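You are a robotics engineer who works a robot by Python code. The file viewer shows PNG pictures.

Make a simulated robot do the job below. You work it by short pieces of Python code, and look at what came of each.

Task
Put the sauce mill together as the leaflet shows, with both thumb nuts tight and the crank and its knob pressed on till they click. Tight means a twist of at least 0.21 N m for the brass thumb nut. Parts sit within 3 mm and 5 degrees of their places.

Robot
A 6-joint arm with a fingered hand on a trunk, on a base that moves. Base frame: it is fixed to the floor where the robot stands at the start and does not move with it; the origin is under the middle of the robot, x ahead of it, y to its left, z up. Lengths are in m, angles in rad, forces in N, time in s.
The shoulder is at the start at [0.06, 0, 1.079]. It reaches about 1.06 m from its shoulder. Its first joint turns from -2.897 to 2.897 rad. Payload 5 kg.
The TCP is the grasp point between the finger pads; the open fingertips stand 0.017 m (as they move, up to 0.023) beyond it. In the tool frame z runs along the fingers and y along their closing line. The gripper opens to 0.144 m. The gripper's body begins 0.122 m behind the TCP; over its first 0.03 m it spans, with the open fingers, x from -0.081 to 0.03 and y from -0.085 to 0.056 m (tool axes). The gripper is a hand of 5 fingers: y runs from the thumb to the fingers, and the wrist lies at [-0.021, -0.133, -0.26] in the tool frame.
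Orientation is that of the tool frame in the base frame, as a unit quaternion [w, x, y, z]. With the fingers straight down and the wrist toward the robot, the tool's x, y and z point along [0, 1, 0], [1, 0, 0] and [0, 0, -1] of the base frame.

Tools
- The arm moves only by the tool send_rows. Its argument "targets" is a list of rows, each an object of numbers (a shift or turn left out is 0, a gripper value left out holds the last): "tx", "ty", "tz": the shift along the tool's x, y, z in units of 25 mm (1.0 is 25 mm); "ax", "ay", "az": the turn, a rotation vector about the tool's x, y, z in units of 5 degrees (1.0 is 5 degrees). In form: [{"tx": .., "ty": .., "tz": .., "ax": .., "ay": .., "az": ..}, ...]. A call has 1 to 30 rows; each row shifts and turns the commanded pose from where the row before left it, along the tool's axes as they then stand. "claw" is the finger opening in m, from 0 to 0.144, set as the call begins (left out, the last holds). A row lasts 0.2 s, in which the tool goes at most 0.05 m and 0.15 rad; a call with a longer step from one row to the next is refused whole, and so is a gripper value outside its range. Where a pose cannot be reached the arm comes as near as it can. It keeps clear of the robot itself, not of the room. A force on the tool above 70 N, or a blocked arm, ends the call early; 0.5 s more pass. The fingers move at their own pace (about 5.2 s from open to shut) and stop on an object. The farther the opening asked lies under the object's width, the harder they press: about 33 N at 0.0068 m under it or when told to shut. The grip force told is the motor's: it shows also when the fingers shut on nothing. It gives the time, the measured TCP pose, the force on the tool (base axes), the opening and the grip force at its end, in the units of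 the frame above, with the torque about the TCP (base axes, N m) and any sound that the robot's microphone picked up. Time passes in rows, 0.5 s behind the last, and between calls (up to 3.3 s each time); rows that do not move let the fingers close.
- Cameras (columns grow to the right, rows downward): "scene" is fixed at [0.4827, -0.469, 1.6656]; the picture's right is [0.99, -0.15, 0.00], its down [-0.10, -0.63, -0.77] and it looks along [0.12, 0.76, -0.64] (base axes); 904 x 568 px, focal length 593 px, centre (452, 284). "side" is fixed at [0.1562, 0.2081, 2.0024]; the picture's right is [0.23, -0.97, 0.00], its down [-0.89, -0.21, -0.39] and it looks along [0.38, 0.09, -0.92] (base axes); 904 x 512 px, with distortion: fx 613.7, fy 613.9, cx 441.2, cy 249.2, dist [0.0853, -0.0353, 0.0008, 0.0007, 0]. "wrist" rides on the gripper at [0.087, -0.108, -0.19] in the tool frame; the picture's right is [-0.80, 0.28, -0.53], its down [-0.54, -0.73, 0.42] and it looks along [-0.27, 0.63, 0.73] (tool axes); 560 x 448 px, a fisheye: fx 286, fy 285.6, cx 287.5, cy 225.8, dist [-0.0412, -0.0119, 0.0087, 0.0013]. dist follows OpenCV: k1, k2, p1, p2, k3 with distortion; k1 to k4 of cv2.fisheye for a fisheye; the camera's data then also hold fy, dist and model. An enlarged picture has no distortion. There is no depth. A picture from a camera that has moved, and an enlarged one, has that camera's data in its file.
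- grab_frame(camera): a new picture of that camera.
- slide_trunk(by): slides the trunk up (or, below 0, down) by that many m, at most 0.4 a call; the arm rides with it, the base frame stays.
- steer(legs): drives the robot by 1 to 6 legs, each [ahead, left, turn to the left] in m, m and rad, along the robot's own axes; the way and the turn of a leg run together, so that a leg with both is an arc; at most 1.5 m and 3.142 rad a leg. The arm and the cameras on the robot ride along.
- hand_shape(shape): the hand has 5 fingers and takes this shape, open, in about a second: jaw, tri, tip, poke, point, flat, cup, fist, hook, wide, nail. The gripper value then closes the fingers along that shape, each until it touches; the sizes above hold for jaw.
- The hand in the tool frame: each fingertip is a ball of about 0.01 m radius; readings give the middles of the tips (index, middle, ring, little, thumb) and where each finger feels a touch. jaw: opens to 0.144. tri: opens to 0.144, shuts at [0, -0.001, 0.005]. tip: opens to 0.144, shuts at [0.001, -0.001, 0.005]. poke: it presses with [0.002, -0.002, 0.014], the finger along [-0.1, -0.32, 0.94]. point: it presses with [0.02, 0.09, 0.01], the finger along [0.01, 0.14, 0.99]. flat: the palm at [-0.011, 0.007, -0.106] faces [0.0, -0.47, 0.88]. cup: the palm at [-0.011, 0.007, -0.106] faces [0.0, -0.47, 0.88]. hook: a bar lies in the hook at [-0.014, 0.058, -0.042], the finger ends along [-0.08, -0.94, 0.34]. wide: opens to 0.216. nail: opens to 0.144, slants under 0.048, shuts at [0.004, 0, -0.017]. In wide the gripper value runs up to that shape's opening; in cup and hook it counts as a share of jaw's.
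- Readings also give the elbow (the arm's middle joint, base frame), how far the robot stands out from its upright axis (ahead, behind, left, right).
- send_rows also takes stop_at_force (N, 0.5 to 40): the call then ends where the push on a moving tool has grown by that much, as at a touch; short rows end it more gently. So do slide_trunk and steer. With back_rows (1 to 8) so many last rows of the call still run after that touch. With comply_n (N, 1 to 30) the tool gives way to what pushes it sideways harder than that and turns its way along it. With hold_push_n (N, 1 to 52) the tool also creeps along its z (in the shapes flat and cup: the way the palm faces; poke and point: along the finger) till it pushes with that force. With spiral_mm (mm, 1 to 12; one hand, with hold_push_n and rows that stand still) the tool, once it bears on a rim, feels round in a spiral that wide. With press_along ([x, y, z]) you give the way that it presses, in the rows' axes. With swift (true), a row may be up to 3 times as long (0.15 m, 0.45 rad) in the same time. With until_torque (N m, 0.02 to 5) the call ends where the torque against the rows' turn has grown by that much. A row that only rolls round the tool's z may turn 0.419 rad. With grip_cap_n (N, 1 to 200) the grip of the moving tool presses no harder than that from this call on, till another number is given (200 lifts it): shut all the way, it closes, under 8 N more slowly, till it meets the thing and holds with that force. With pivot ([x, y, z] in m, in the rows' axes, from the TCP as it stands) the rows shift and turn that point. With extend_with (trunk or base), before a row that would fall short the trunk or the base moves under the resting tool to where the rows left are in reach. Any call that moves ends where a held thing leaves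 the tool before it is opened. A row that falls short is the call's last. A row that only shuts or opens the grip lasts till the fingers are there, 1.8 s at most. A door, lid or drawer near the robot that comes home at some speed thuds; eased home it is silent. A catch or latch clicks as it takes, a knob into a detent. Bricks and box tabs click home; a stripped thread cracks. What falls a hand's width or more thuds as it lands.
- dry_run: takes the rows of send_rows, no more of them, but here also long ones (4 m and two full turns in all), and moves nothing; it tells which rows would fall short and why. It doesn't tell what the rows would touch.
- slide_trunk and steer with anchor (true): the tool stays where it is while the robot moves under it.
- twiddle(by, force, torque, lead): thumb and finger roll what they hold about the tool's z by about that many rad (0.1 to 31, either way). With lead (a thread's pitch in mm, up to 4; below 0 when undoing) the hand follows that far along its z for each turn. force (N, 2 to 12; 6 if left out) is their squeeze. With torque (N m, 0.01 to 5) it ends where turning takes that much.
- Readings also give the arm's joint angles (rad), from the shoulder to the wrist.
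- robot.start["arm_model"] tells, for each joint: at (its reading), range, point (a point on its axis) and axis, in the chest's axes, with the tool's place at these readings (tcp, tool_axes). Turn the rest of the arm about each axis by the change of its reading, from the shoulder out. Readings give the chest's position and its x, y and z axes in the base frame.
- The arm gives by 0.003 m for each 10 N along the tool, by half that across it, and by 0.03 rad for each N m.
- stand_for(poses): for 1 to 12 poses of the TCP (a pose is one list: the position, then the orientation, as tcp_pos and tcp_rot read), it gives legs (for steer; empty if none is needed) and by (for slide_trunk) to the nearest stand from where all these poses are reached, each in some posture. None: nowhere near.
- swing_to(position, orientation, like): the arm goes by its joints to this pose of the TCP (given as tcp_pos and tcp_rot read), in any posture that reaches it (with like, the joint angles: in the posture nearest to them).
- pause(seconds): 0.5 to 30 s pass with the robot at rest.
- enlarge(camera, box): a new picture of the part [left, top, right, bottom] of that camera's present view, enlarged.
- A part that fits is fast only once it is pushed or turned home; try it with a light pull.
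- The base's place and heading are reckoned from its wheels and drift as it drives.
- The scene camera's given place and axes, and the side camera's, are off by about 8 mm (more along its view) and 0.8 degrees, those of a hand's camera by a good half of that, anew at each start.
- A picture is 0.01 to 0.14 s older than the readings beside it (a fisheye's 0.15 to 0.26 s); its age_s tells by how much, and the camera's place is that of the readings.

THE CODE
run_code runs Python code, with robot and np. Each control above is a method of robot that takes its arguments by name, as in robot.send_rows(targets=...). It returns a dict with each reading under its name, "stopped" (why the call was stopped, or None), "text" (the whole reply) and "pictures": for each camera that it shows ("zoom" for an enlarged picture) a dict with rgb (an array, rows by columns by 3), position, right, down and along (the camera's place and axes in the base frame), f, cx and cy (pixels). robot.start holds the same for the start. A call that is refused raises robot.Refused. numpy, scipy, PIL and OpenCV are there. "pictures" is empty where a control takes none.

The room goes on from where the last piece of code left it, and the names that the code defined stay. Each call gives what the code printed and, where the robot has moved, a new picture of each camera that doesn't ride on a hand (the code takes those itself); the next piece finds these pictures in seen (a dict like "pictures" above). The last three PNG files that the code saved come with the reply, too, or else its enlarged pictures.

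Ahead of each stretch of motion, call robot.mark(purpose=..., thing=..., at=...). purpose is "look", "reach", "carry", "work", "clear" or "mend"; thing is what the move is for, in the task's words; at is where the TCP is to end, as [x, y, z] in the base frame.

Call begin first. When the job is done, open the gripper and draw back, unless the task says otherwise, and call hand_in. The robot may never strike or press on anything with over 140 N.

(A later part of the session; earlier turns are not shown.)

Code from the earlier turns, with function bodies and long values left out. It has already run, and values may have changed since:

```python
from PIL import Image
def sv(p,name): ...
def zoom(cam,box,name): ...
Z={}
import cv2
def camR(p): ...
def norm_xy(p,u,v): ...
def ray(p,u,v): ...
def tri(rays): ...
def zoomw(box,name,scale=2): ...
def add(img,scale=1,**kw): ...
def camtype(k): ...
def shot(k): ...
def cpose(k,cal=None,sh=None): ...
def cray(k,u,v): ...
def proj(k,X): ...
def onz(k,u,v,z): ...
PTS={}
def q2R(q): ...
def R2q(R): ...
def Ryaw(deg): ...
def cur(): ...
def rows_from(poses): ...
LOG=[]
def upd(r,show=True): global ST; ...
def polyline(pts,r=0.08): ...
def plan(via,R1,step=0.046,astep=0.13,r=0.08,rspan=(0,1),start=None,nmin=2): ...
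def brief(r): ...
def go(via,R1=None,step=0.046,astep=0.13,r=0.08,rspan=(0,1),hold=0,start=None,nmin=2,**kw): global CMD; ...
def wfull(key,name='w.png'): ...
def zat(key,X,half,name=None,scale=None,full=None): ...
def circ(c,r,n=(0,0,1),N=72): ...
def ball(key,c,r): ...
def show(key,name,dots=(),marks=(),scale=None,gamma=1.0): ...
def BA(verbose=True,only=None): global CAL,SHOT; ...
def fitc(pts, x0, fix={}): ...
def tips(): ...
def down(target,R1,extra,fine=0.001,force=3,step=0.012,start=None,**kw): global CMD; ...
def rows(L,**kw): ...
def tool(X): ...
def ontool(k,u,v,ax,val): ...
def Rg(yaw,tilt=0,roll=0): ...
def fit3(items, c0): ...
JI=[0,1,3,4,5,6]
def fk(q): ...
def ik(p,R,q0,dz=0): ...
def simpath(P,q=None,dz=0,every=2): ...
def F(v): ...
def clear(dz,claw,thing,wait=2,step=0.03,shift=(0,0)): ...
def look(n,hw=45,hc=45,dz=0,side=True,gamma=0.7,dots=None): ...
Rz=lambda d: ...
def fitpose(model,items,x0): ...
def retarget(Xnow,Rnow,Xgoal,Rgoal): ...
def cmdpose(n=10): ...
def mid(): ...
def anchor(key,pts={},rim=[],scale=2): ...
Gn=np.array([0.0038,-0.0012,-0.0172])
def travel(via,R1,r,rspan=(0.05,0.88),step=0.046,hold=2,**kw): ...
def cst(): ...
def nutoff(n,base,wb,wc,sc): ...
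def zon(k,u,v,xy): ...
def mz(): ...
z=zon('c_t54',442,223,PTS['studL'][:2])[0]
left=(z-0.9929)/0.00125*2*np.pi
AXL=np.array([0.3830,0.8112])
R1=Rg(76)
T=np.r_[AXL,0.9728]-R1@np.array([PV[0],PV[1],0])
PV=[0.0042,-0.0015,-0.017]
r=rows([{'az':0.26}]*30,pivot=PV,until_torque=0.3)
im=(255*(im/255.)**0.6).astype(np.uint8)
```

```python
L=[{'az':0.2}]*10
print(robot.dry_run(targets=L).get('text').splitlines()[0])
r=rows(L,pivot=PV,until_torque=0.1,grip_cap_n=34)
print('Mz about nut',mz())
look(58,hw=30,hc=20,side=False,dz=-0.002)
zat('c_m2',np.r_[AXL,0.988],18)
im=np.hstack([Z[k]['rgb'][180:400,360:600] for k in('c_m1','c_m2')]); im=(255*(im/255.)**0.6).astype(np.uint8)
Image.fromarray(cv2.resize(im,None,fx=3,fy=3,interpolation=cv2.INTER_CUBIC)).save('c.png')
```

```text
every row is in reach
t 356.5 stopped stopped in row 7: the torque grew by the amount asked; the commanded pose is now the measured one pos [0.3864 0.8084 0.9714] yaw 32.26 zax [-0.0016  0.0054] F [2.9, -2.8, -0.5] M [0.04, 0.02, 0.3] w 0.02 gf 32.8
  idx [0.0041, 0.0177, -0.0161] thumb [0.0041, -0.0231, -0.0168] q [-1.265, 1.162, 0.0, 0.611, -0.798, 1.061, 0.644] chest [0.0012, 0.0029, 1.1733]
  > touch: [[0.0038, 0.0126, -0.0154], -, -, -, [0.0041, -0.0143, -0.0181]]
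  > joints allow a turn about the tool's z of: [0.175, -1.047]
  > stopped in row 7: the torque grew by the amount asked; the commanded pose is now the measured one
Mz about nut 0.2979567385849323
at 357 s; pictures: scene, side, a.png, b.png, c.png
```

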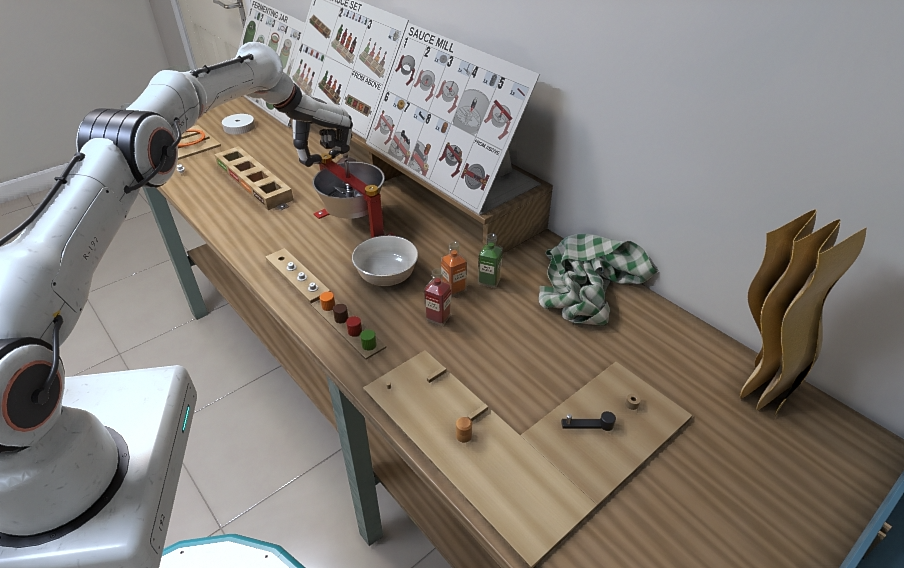

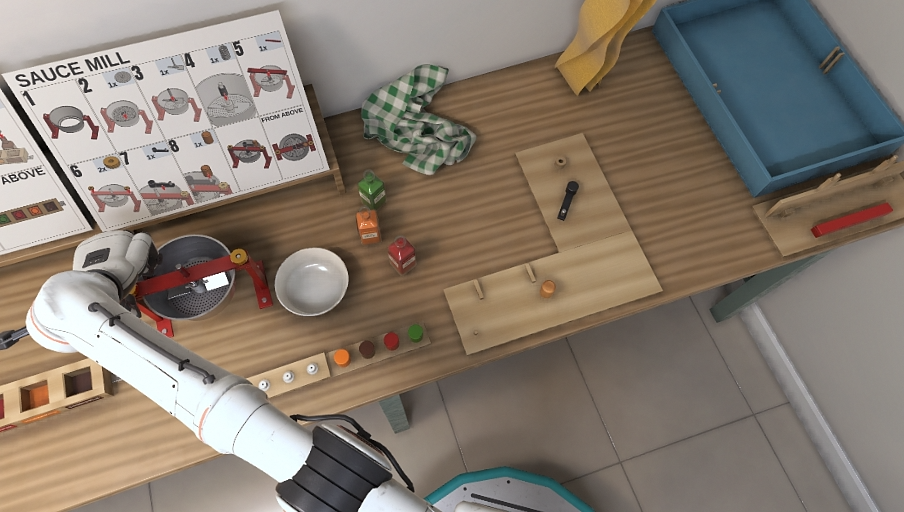

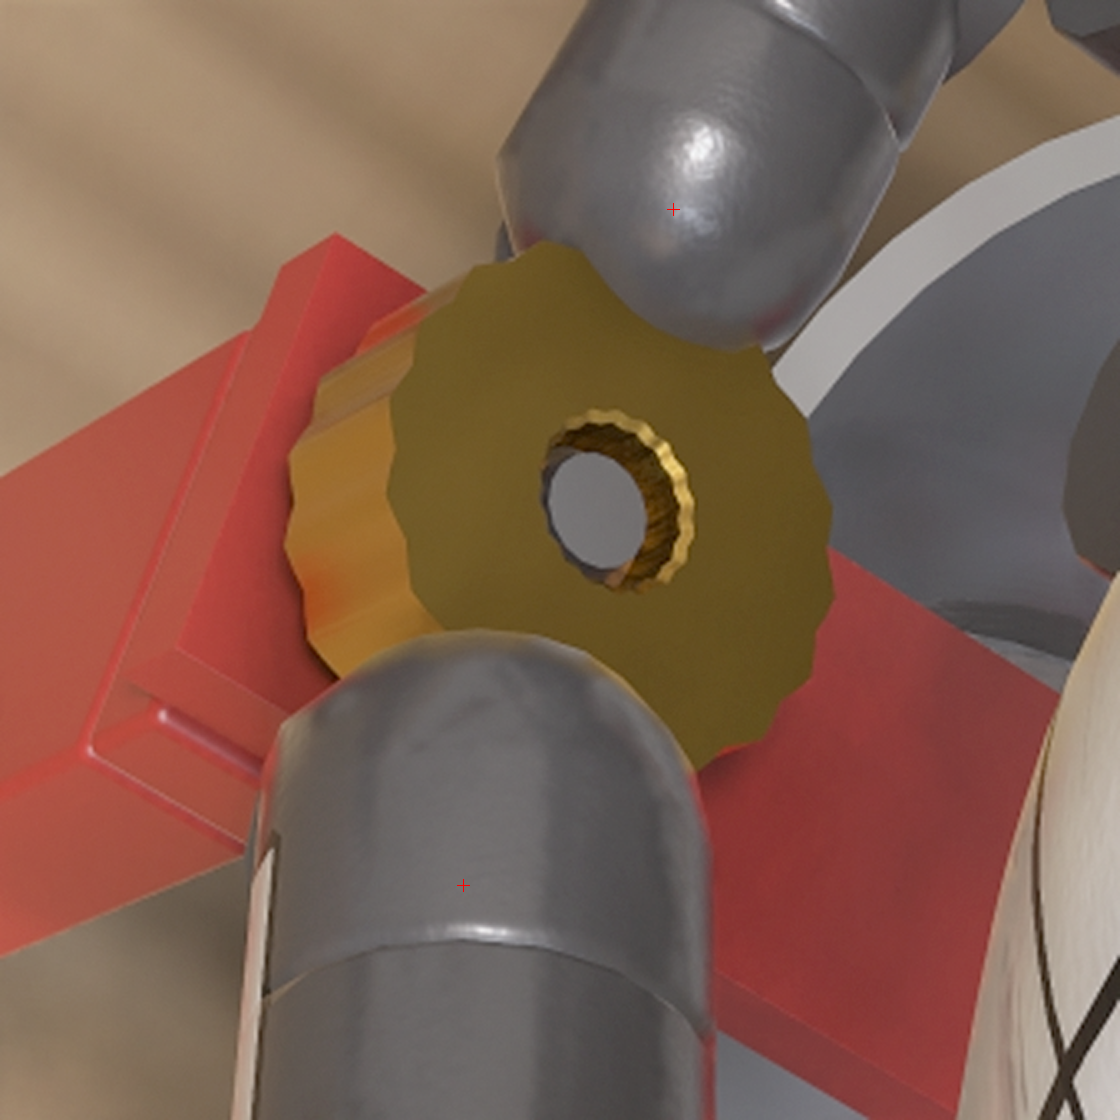

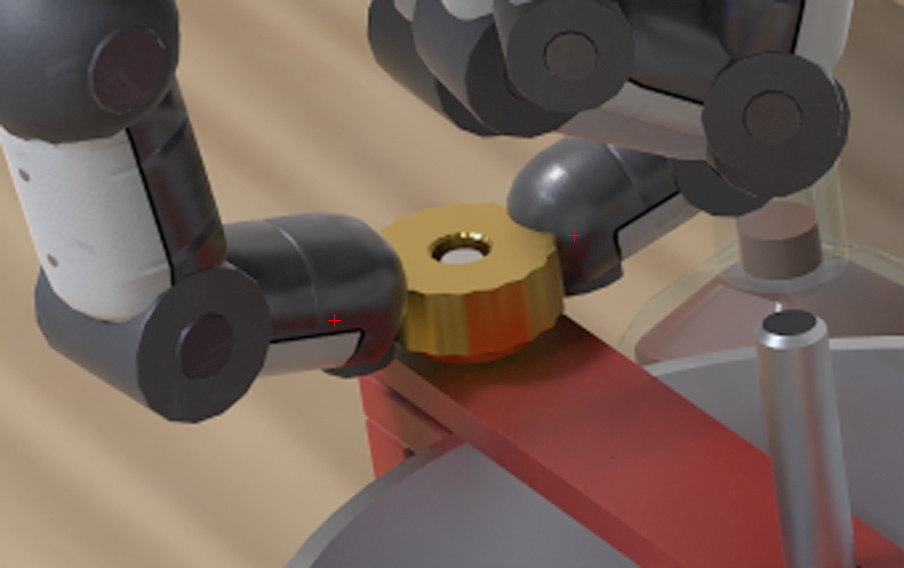

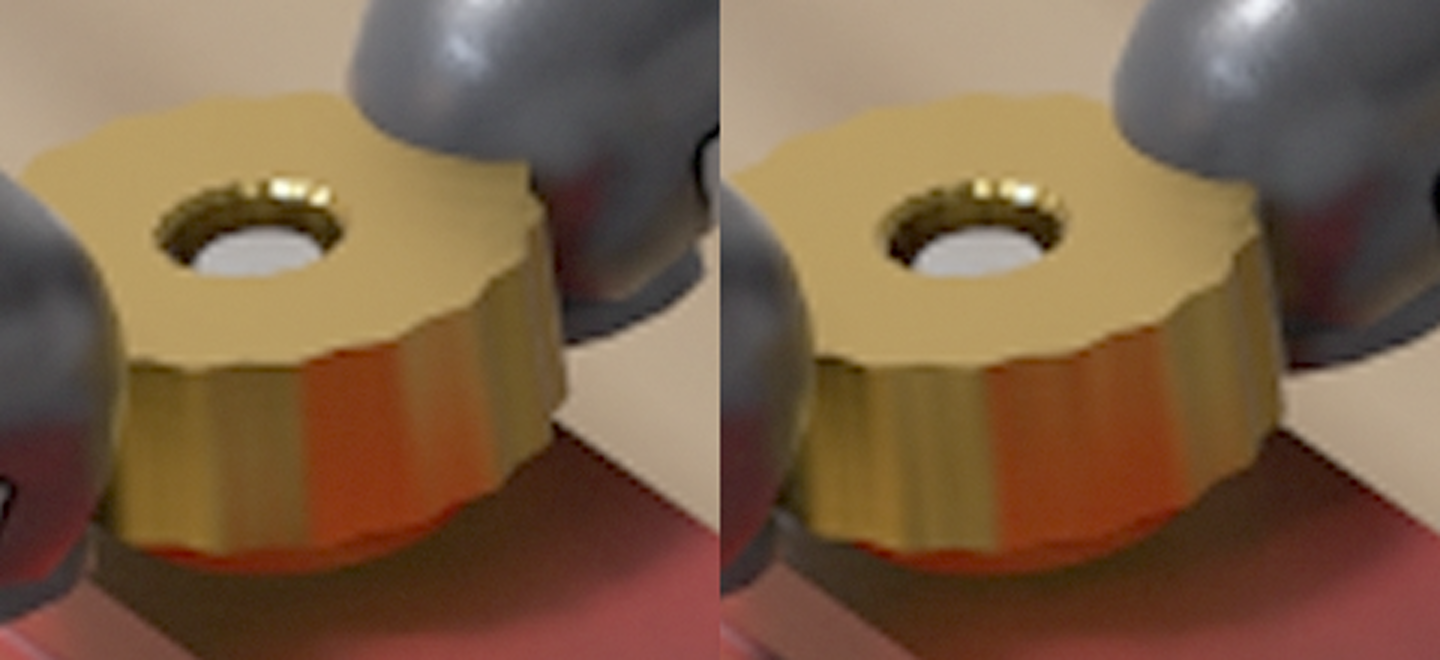

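```python
m=(PTS['crank_hub']+PTS['crank_pin'])/2-[0,0,.01]
zat('c_cr',m,45); zat('s_cr',m,50)
a=Z['c_cr']['rgb']; b=Z['s_cr']['rgb']
im=np.vstack([a,b]); Image.fromarray((255*(im/255.)**0.55).astype(np.uint8)).save('a.png')
zoom('side',[135,135,245,215],'b.png')
zoom('side',[220,105,330,180],'c.png')
print(proj('c_cr',PTS['crank_hub']),proj('c_cr',PTS['crank_pin']),proj('s_cr',PTS['crank_hub']),proj('s_cr',PTS['crank_pin']))
```

```text
[[656.8563 253.9748]] [[266.2823 242.0856]] [[498.4129 126.0833]] [[417.4507 347.8804]]
at 357 s; pictures: a.png, b.png, c.png
```

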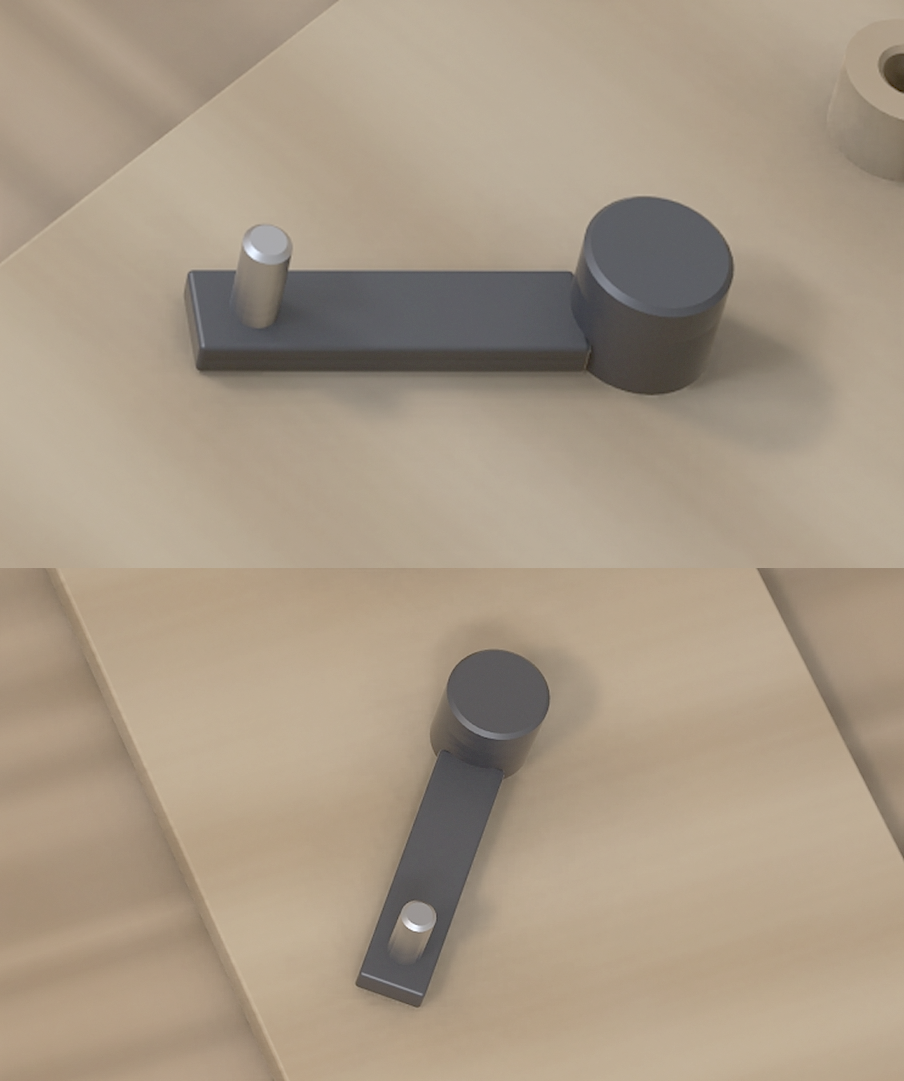

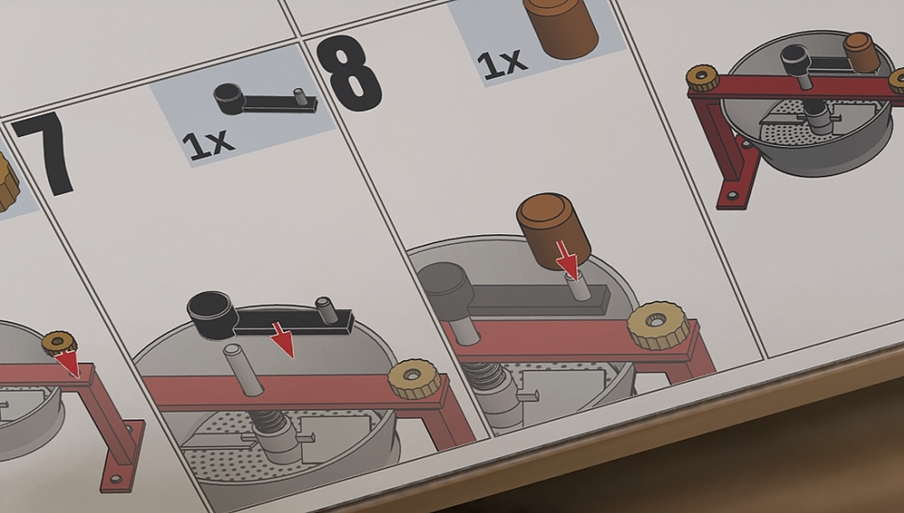

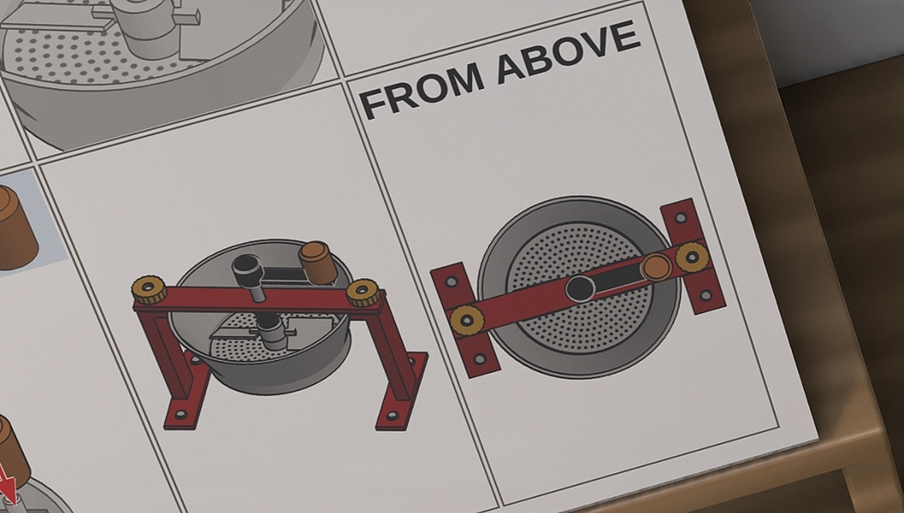

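```python
H,e=tri([cray('c_cr',657,253),cray('s_cr',498,693-568)]); Pn,e2=tri([cray('c_cr',268,240),cray('s_cr',419,914-568)]); print(H,e,Pn,e2)
az=np.degrees(np.arctan2(*(Pn-H)[1::-1])); print('az',az,np.linalg.norm((Pn-H)[:2]))
c1,e=tri([cray('c_cr',199,348),cray('s_cr',423,995-568)]); c2,e2=tri([cray('c_cr',190,271),cray('s_cr',361,973-568)]); print(c1,c2,e,e2,np.linalg.norm(c1-c2))
for s in LOG:
    if 'tcp_pos' in s and 85<s['t']<130: print(s['t'],s['tcp_pos'],s['grip_width'],s['grip_force'],s.get('mean force'))
for y in (-40,-50,-60,-70,-80,-90,-99):
    R1=Rg(y); T=np.r_[H[:2],0.850]-R1@np.array([.004,-.0015,0])
    q,e=ik(T,R1,[-0.3,0.7,0,1.4,-1.2,1,1.2],0.095)
    R2=Rg(y+131); T2=np.r_[PTS['shaft'][:2],1.04]-R2@np.array([.004,-.0015,0])
    q2,e2=ik(T2,R2,[-1.1,0.9,0,1.0,-0.2,0.6,0],0.095); print(y,q[JI].round(2),round(e,4),y+131,q2[JI].round(2),round(e2,4))
print([ (j['range']) for j in robot.start['arm_model']['joints']] if 'joints' in robot.start['arm_model'] else robot.start['arm_model'])
```

```text
[0.8317 0.0806 0.8719] [np.float64(6.970720402785075e-05), np.float64(6.970720402771622e-05)] [0.7686 0.0902 0.8753] [np.float64(3.9781133959946035e-06), np.float64(3.978113396194541e-06)]
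az 171.391139016545 0.06380127213479214
[0.7577 0.0842 0.8569] [0.7604 0.099  0.857 ] [np.float64(0.0002878994240873595), np.float64(0.00028789942408748176)] [np.float64(1.726981149130338e-05), np.float64(1.7269811491359078e-05)] 0.015087344226711754
85.7 [0.4346, 0.7309, 1.0396] 0.0288 0.2 None
90.7 [0.5167, 0.1318, 0.8667] 0.036 0.1 [0.14, 0.08, -0.1]
93.7 [0.5143, 0.1294, 0.8423] 0.037 0.1 None
95.4 [0.5125, 0.1296, 0.8418] 0.0199 5.4 [0.95, 0.2, 2.18]
97.4 [0.5124, 0.1311, 0.8634] 0.0157 7.5 [-0.47, -0.16, -0.81]
101.0 [0.4418, 0.2428, 0.8556] 0.0157 8.1 None
103.7 [0.4428, 0.2415, 0.8445] 0.0157 7.9 None
105.3 [0.4429, 0.2414, 0.8442] 0.0339 0.1 [0.04, 0.28, -0.06]
107.5 [0.4423, 0.2409, 0.8347] 0.0346 0.0 None
109.7 [0.4423, 0.2408, 0.8346] 0.0205 12.0 [-0.34, 0.05, 0.38]
112.1 [0.4433, 0.2421, 0.8798] 0.0203 11.7 None
117.5 [0.4367, 0.7319, 1.0176] 0.0203 12.1 [0.19, -0.33, -1.02]
118.5 [0.4365, 0.7259, 1.0076] 0.0203 11.7 None
120.5 [0.4354, 0.729, 0.9979] 0.0203 12.0 None
126.2 [0.4377, 0.7303, 0.9566] 0.021 12.5 None
129.3 [0.4373, 0.7302, 1.0408] 0.0398 0.1 None
-40 [-0.22  1.19  1.13 -1.15  0.72  1.48] 0.0 91 [-0.98  1.03  0.93  0.34  0.83 -1.16] 0.0
-50 [-0.24  1.24  1.03 -1.12  0.89  1.51] 0.0 81 [-1.01  0.97  1.04  0.28  0.67 -0.89] 0.0
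-60 [-0.26  1.31  0.89 -1.1   1.08  1.51] 0.0 71 [-1.03  0.93  1.11  0.12  0.56 -0.54] 0.0
-70 [-0.27  1.41  0.7  -1.1   1.3   1.49] 0.0 61 [-1.07  0.91  1.14 -0.13  0.51 -0.13] 0.0
-80 [-0.27  1.62  0.29 -1.14  1.62  1.37] 0.0 51 [-1.1   0.9   1.16 -0.42  0.54  0.29] 0.0
-90 [-0.27  1.67  0.21 -1.15  1.73  1.44] 0.0126 41 [-1.14  0.91  1.14 -0.66  0.63  0.61] 0.0
-99 [-0.27  1.66  0.21 -1.14  1.78  1.54] 0.0241 32 [-1.16  0.93  1.1  -0.8   0.75  0.82] 0.0
{'at': [0.72815, -0.22846, 0.0, 1.98392, 0.21956, 1.10322, -1.24093], 'range': [[-2.86234, 2.86234], [-1.46608, 2.05949], [0.0, 0.0], [0.03491, 2.56563], [-2.86234, 2.86234], [-2.86234, 2.86234], [-3.00197, 3.00197]], 'point': [[0.0597, 0.0001, -0.1714], [0.0597, 0.0001, 0.0003], [0.0417, 0.0161, 0.1036], [0.0282, 0.028, 0.3537], [0.1299, -0.0626, 0.3681], [0.3346, -0.2452, 0.3169], [0.3768, -0.2452, 0.261]], 'axis': [[0.0003, -0.0001, -1.0], [0.6655, 0.7464, 0.0002], [0.0, 0.0, 0.0], [0.6655, 0.7464, 0.0002], [0.7337, -0.6543, -0.1833], [0.9553, 0.2805, 0.0938], [0.6021, -0.0001, -0.7984]], 'slides': [False, False, False, False, False, False, False], 'tcp': [0.468, -0.2239, 0.0568], 'tool_axes': [[0.0, 1.0, -0.0002], [1.0, 0.0, 0.0003], [0.0003, -0.0002, -1.0]]}
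at 357 s; pictures: none, as the robot has not moved
```

```python
PTS['crank_hub']=H; PTS['crank_pin']=Pn
r=clear(0.035,0.040,'thumb nut',wait=2,step=0.02)
R1=Rg(-42); T=H+[0,0,0.004]-R1@Gn; print(T)
robot.mark(purpose='reach',thing='crank',at=F(T))
p=cur()[0]; st=cmdpose(20)
via=[np.r_[p[:2],1.048],np.r_[T[:2],1.048],T]
P=plan(via,R1,r=[0.03,0.12],rspan=(0.12,0.88),start=st); simpath(P,dz=0.095,every=3)
d=robot.dry_run(targets=rows_from(P))['text'].splitlines()[0]; print(len(P),d); assert d.startswith('every')
r=go(via,R1,r=[0.03,0.12],rspan=(0.12,0.88),start=st,hold=2,claw=0.040)
look(59,hw=55,hc=55)
```

```text
t 358.6 stopped None pos [0.3863 0.8104 1.0077] yaw 31.59 zax [-0.0008  0.0027] F [1.0, 0.0, -0.1] M [0.01, -0.01, -0.01] w 0.0409 gf 0.0
  idx [0.002, 0.031, -0.0157] thumb [0.003, -0.0309, -0.0181] q [-1.269, 1.157, 0.0, 0.534, -0.806, 1.159, 0.576] chest [0.001, 0.0031, 1.1732]
  > joints allow a turn about the tool's z of: [0.0, -1.047]
[0.83   0.077  0.8587]
cmd-meas [ 0.0005 -0.0017 -0.001  -0.0009  0.001  -0.0057] rms 0.00039
0 [0.387 0.809 1.007] [-1.27  1.23  0.64 -0.81  0.97  0.74] 0.0
3 [0.399 0.79  1.048] [-1.24  1.1   0.78 -0.8   0.95  0.73] 0.0
6 [0.464 0.682 1.048] [-1.12  0.84  1.24 -0.85  0.73  0.93] 0.0
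9 [0.533 0.567 1.048] [-0.97  0.71  1.48 -0.97  0.69  1.14] 0.0
12 [0.603 0.452 1.048] [-0.8   0.64  1.6  -1.03  0.69  1.26] 0.0
15 [0.673 0.337 1.048] [-0.62  0.63  1.61 -1.05  0.71  1.29] 0.0
18 [0.742 0.222 1.048] [-0.43  0.68  1.53 -1.03  0.76  1.26] 0.0
21 [0.81  0.111 1.026] [-0.26  0.83  1.32 -1.02  0.84  1.23] 0.0
24 [0.83  0.077 0.913] [-0.22  1.08  1.18 -1.1   0.8   1.4 ] 0.0
27 [0.83  0.077 0.859] [-0.22  1.18  1.13 -1.14  0.76  1.48] 0.0
28 every row is in reach
t 364.6 stopped None pos [0.8309 0.0768 0.8582] yaw -42.10 zax [0.0002 0.0045] F [0.4, -0.1, 0.1] M [-0.03, -0.02, 0.05] w 0.0409 gf 0.0
  idx [0.002, 0.031, -0.0157] thumb [0.003, -0.0309, -0.0181] q [-0.223, 0.998, 0.0, 1.206, -1.058, 0.833, 1.333] chest [0.0014, 0.001, 1.174]
  > mean force: [0.21, 0.04, -0.09]
  > joints allow a turn about the tool's z of: [0.698, -0.524]
  rows 29 err [ 0.0009 -0.0002 -0.0005]
at 365 s; pictures: scene, side, a.png, b.png, c.png
```

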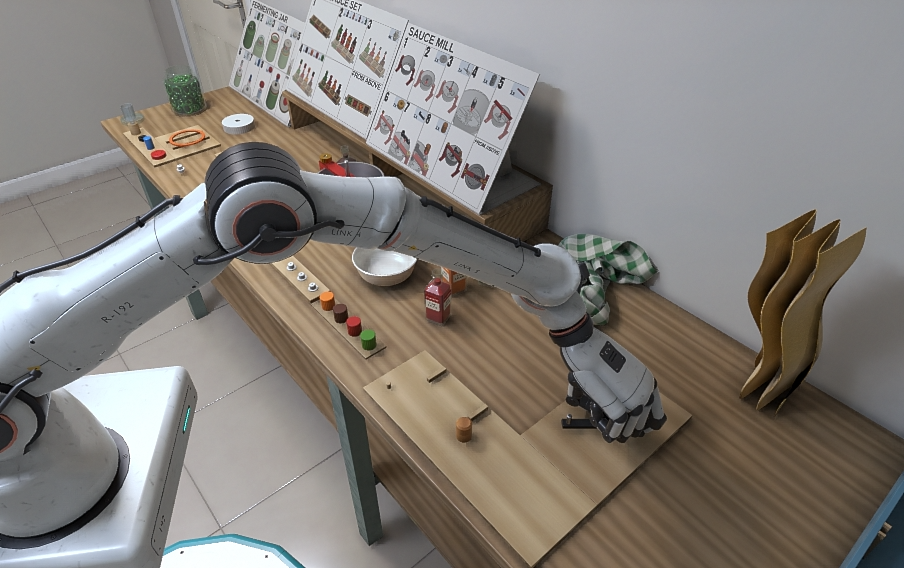

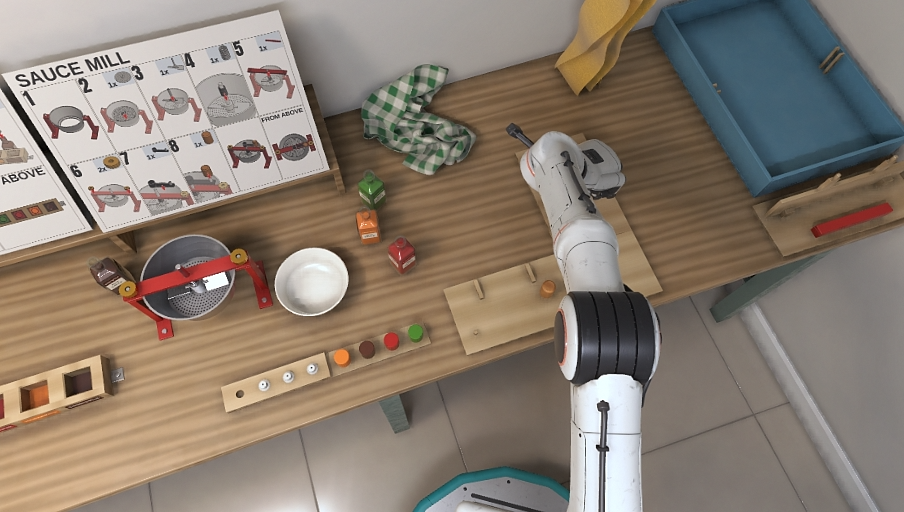

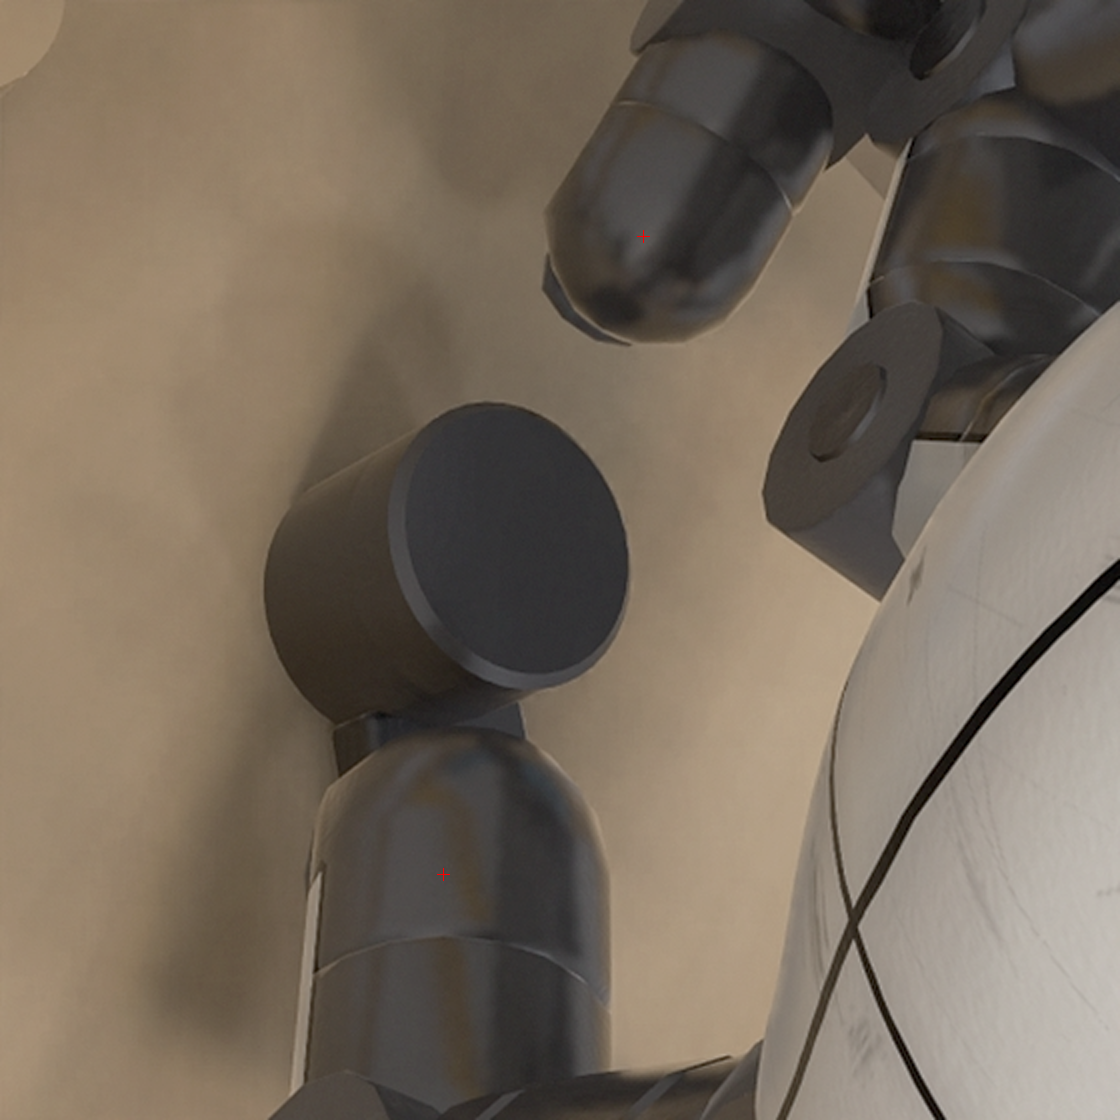

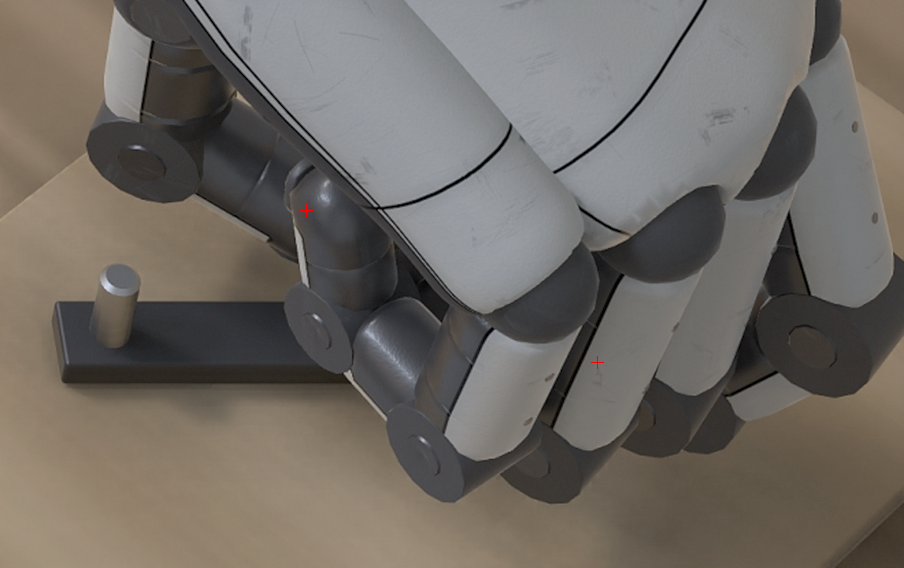

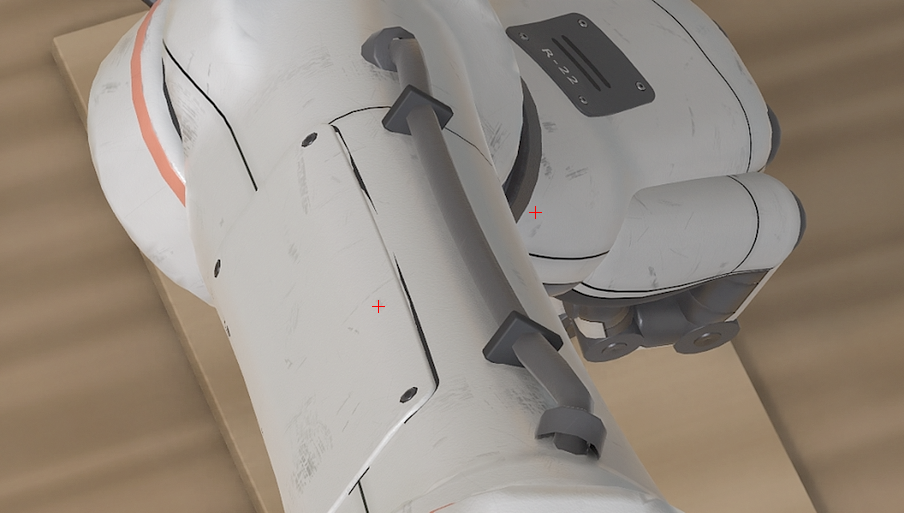

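```python
X=onz('w59_a',516.5/2,539/2,H[2]); print(X,tool(X),tool(H),tool(Pn))
show('w59_a','a.png',[circ(X,.011),circ(X-[0,0,.001],.012),circ(np.r_[X[:2],0.8497],.012)],gamma=0.6)
```

```text
[0.8327 0.0801 0.8719] [ 0.0037 -0.001  -0.0137] [ 0.0034 -0.0021 -0.0137] [-0.0318 -0.0553 -0.017 ]
at 365 s; pictures: a.png
```

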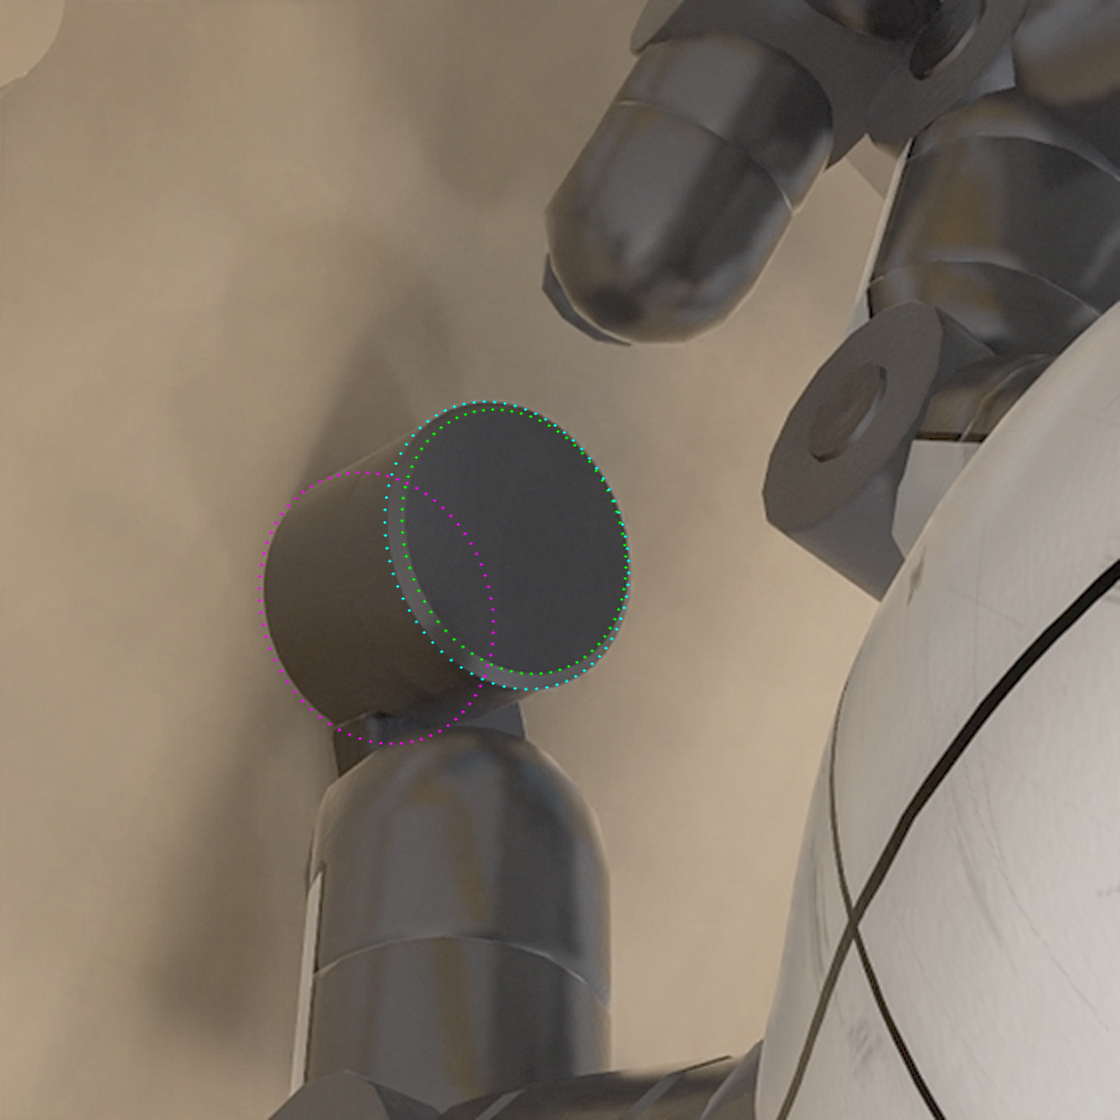

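```python
p,R=cur(); T=X-R@np.array([0.004,-0.0015,-0.0218]); robot.mark(purpose='reach',thing='crank',at=F(T))
r=go([T],R,step=0.0046,start=cst(),hold=6,claw=0.0,grip_cap_n=20)
look(60,hw=55,hc=55,side=False)
```

```text
cmd-meas [-0.001   0.0006 -0.0004 -0.0008  0.0012 -0.001 ] rms 0.00043
t 367.3 stopped None pos [0.8313 0.0758 0.8505] yaw -42.10 zax [0.0002 0.0045] F [-1.1, -0.6, 0.9] M [0.0, -0.02, -0.01] w 0.0167 gf 19.5
  idx [0.0052, 0.0175, -0.016] thumb [0.0025, -0.0215, -0.0178] q [-0.222, 1.014, 0.0, 1.199, -1.063, 0.826, 1.344] chest [0.0013, 0.001, 1.174]
  > mean force: [0.0, -0.05, 0.55]
  > touch: [[0.0052, 0.0094, -0.0132], -, -, -, [0.0028, -0.0136, -0.0168]]
  > joints allow a turn about the tool's z of: [0.698, -0.524]
  rows 8 err [ 0.0002 -0.0005  0.0004]
at 367 s; pictures: scene, side, a.png, b.png
```

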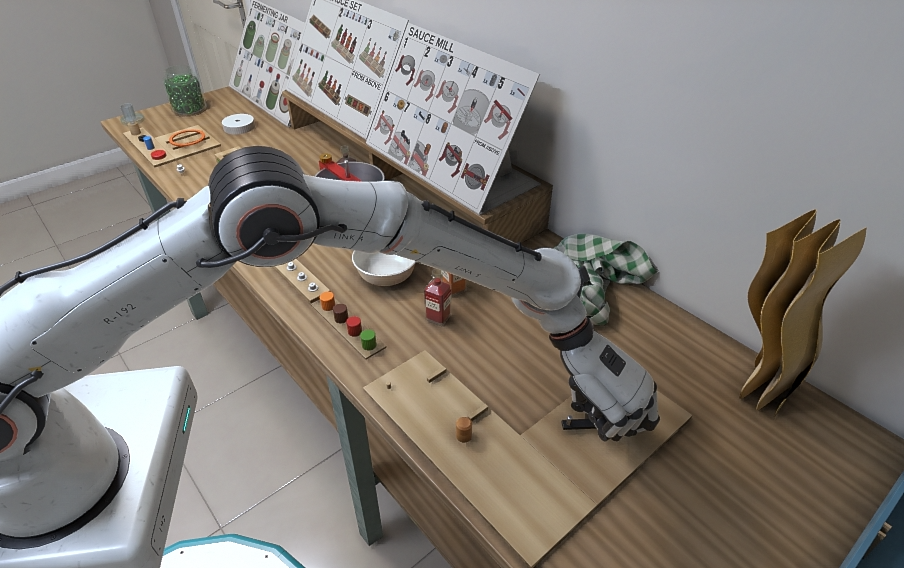

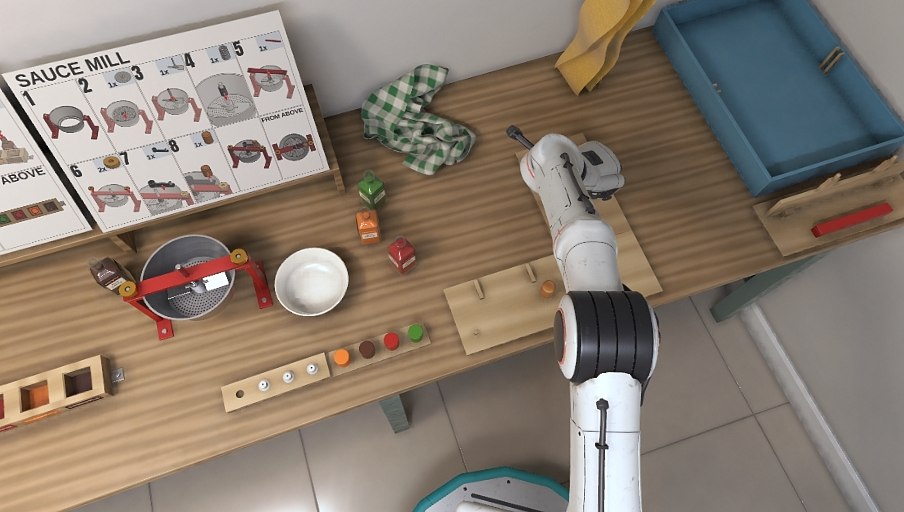

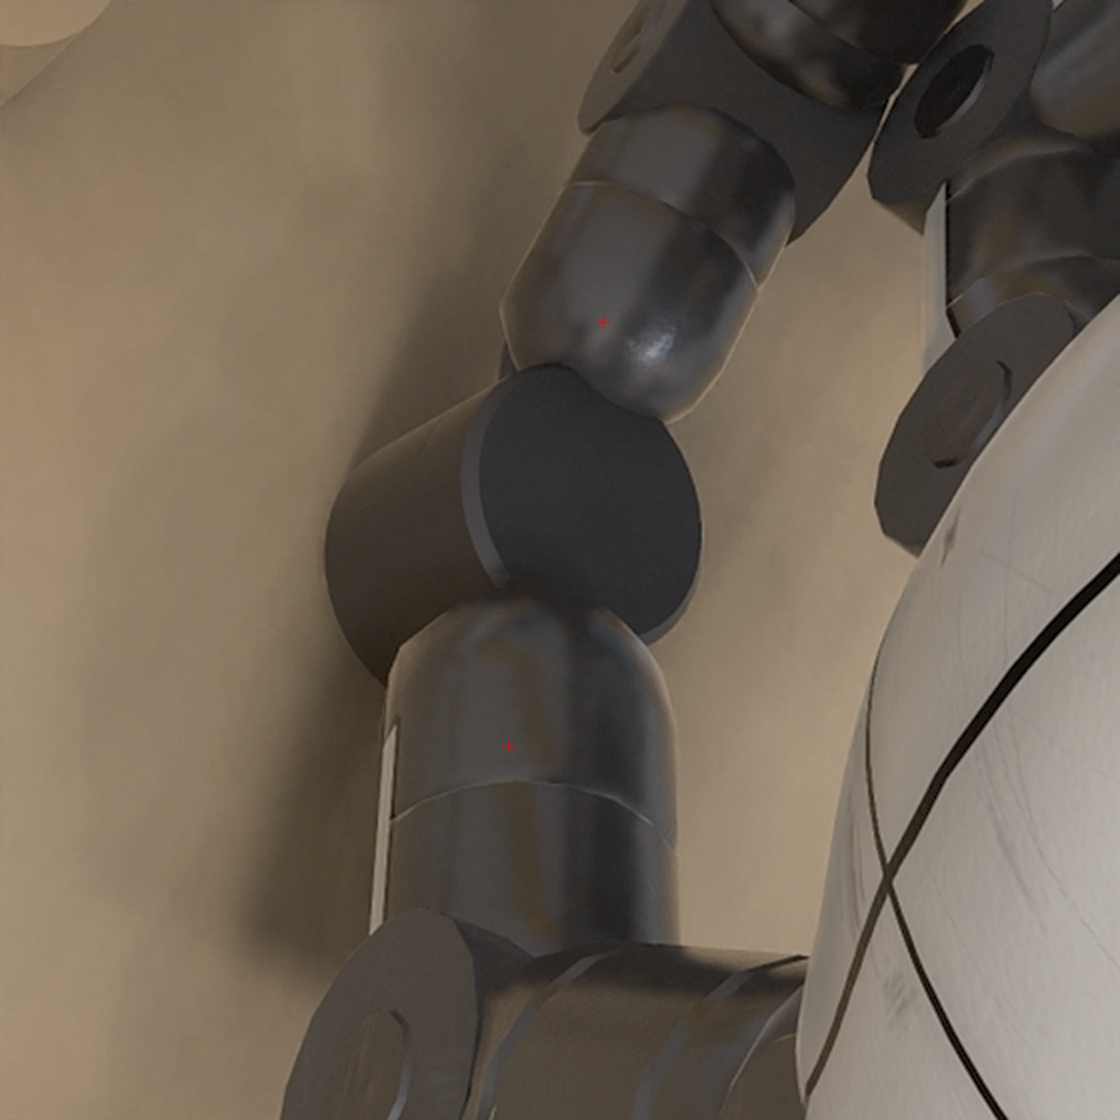

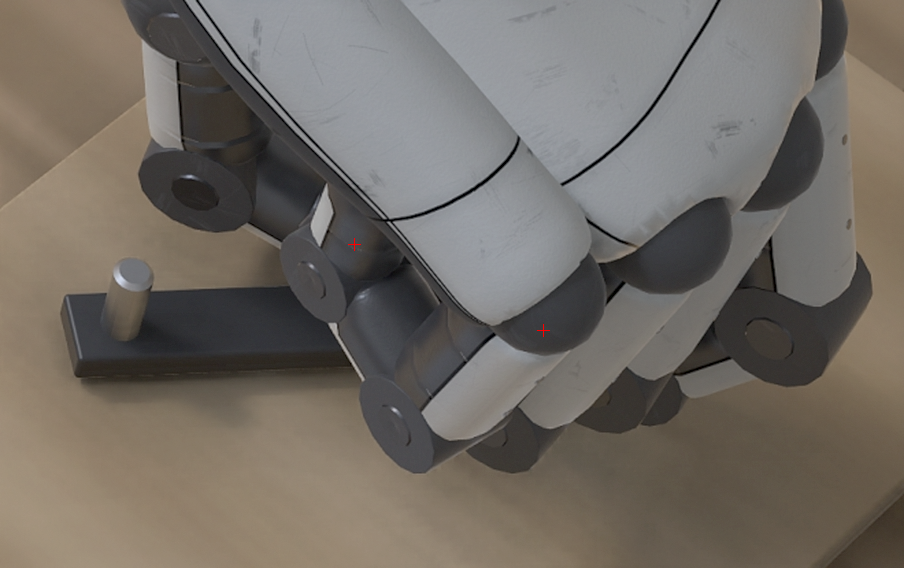

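```python
R2=Rg(88); Tg=PTS['shaft']+[0,0,0.032]-R2@np.array([0.004,-0.002,-0.0214])
robot.mark(purpose='carry',thing='crank',at=F(Tg))
st=cst(); r=go([st[0]+[0,0,0.05]],st[1],step=0.025,start=st,hold=0)
look(61,hw=55,hc=60,side=False)
```

```text
cmd-meas [-0.0001  0.0007 -0.0003  0.0004  0.0004 -0.0014] rms 0.00042
t 368.5 stopped None pos [0.8322 0.0748 0.8999] yaw -42.10 zax [0.0002 0.0045] F [0.7, 0.9, -0.6] M [0.01, 0.01, 0.02] w 0.0167 gf 19.6
  idx [0.0052, 0.0175, -0.016] thumb [0.0025, -0.0215, -0.0178] q [-0.22, 0.932, 0.0, 1.216, -1.025, 0.874, 1.258] chest [0.0014, 0.0011, 1.174]
  > touch: [[0.005, 0.0102, -0.0155], -, -, -, [0.0019, -0.0137, -0.0162]]
  > joints allow a turn about the tool's z of: [0.698, -0.524]
  rows 4 err [ 0.001  -0.0017 -0.0003]
at 369 s; pictures: scene, side, a.png, b.png
```

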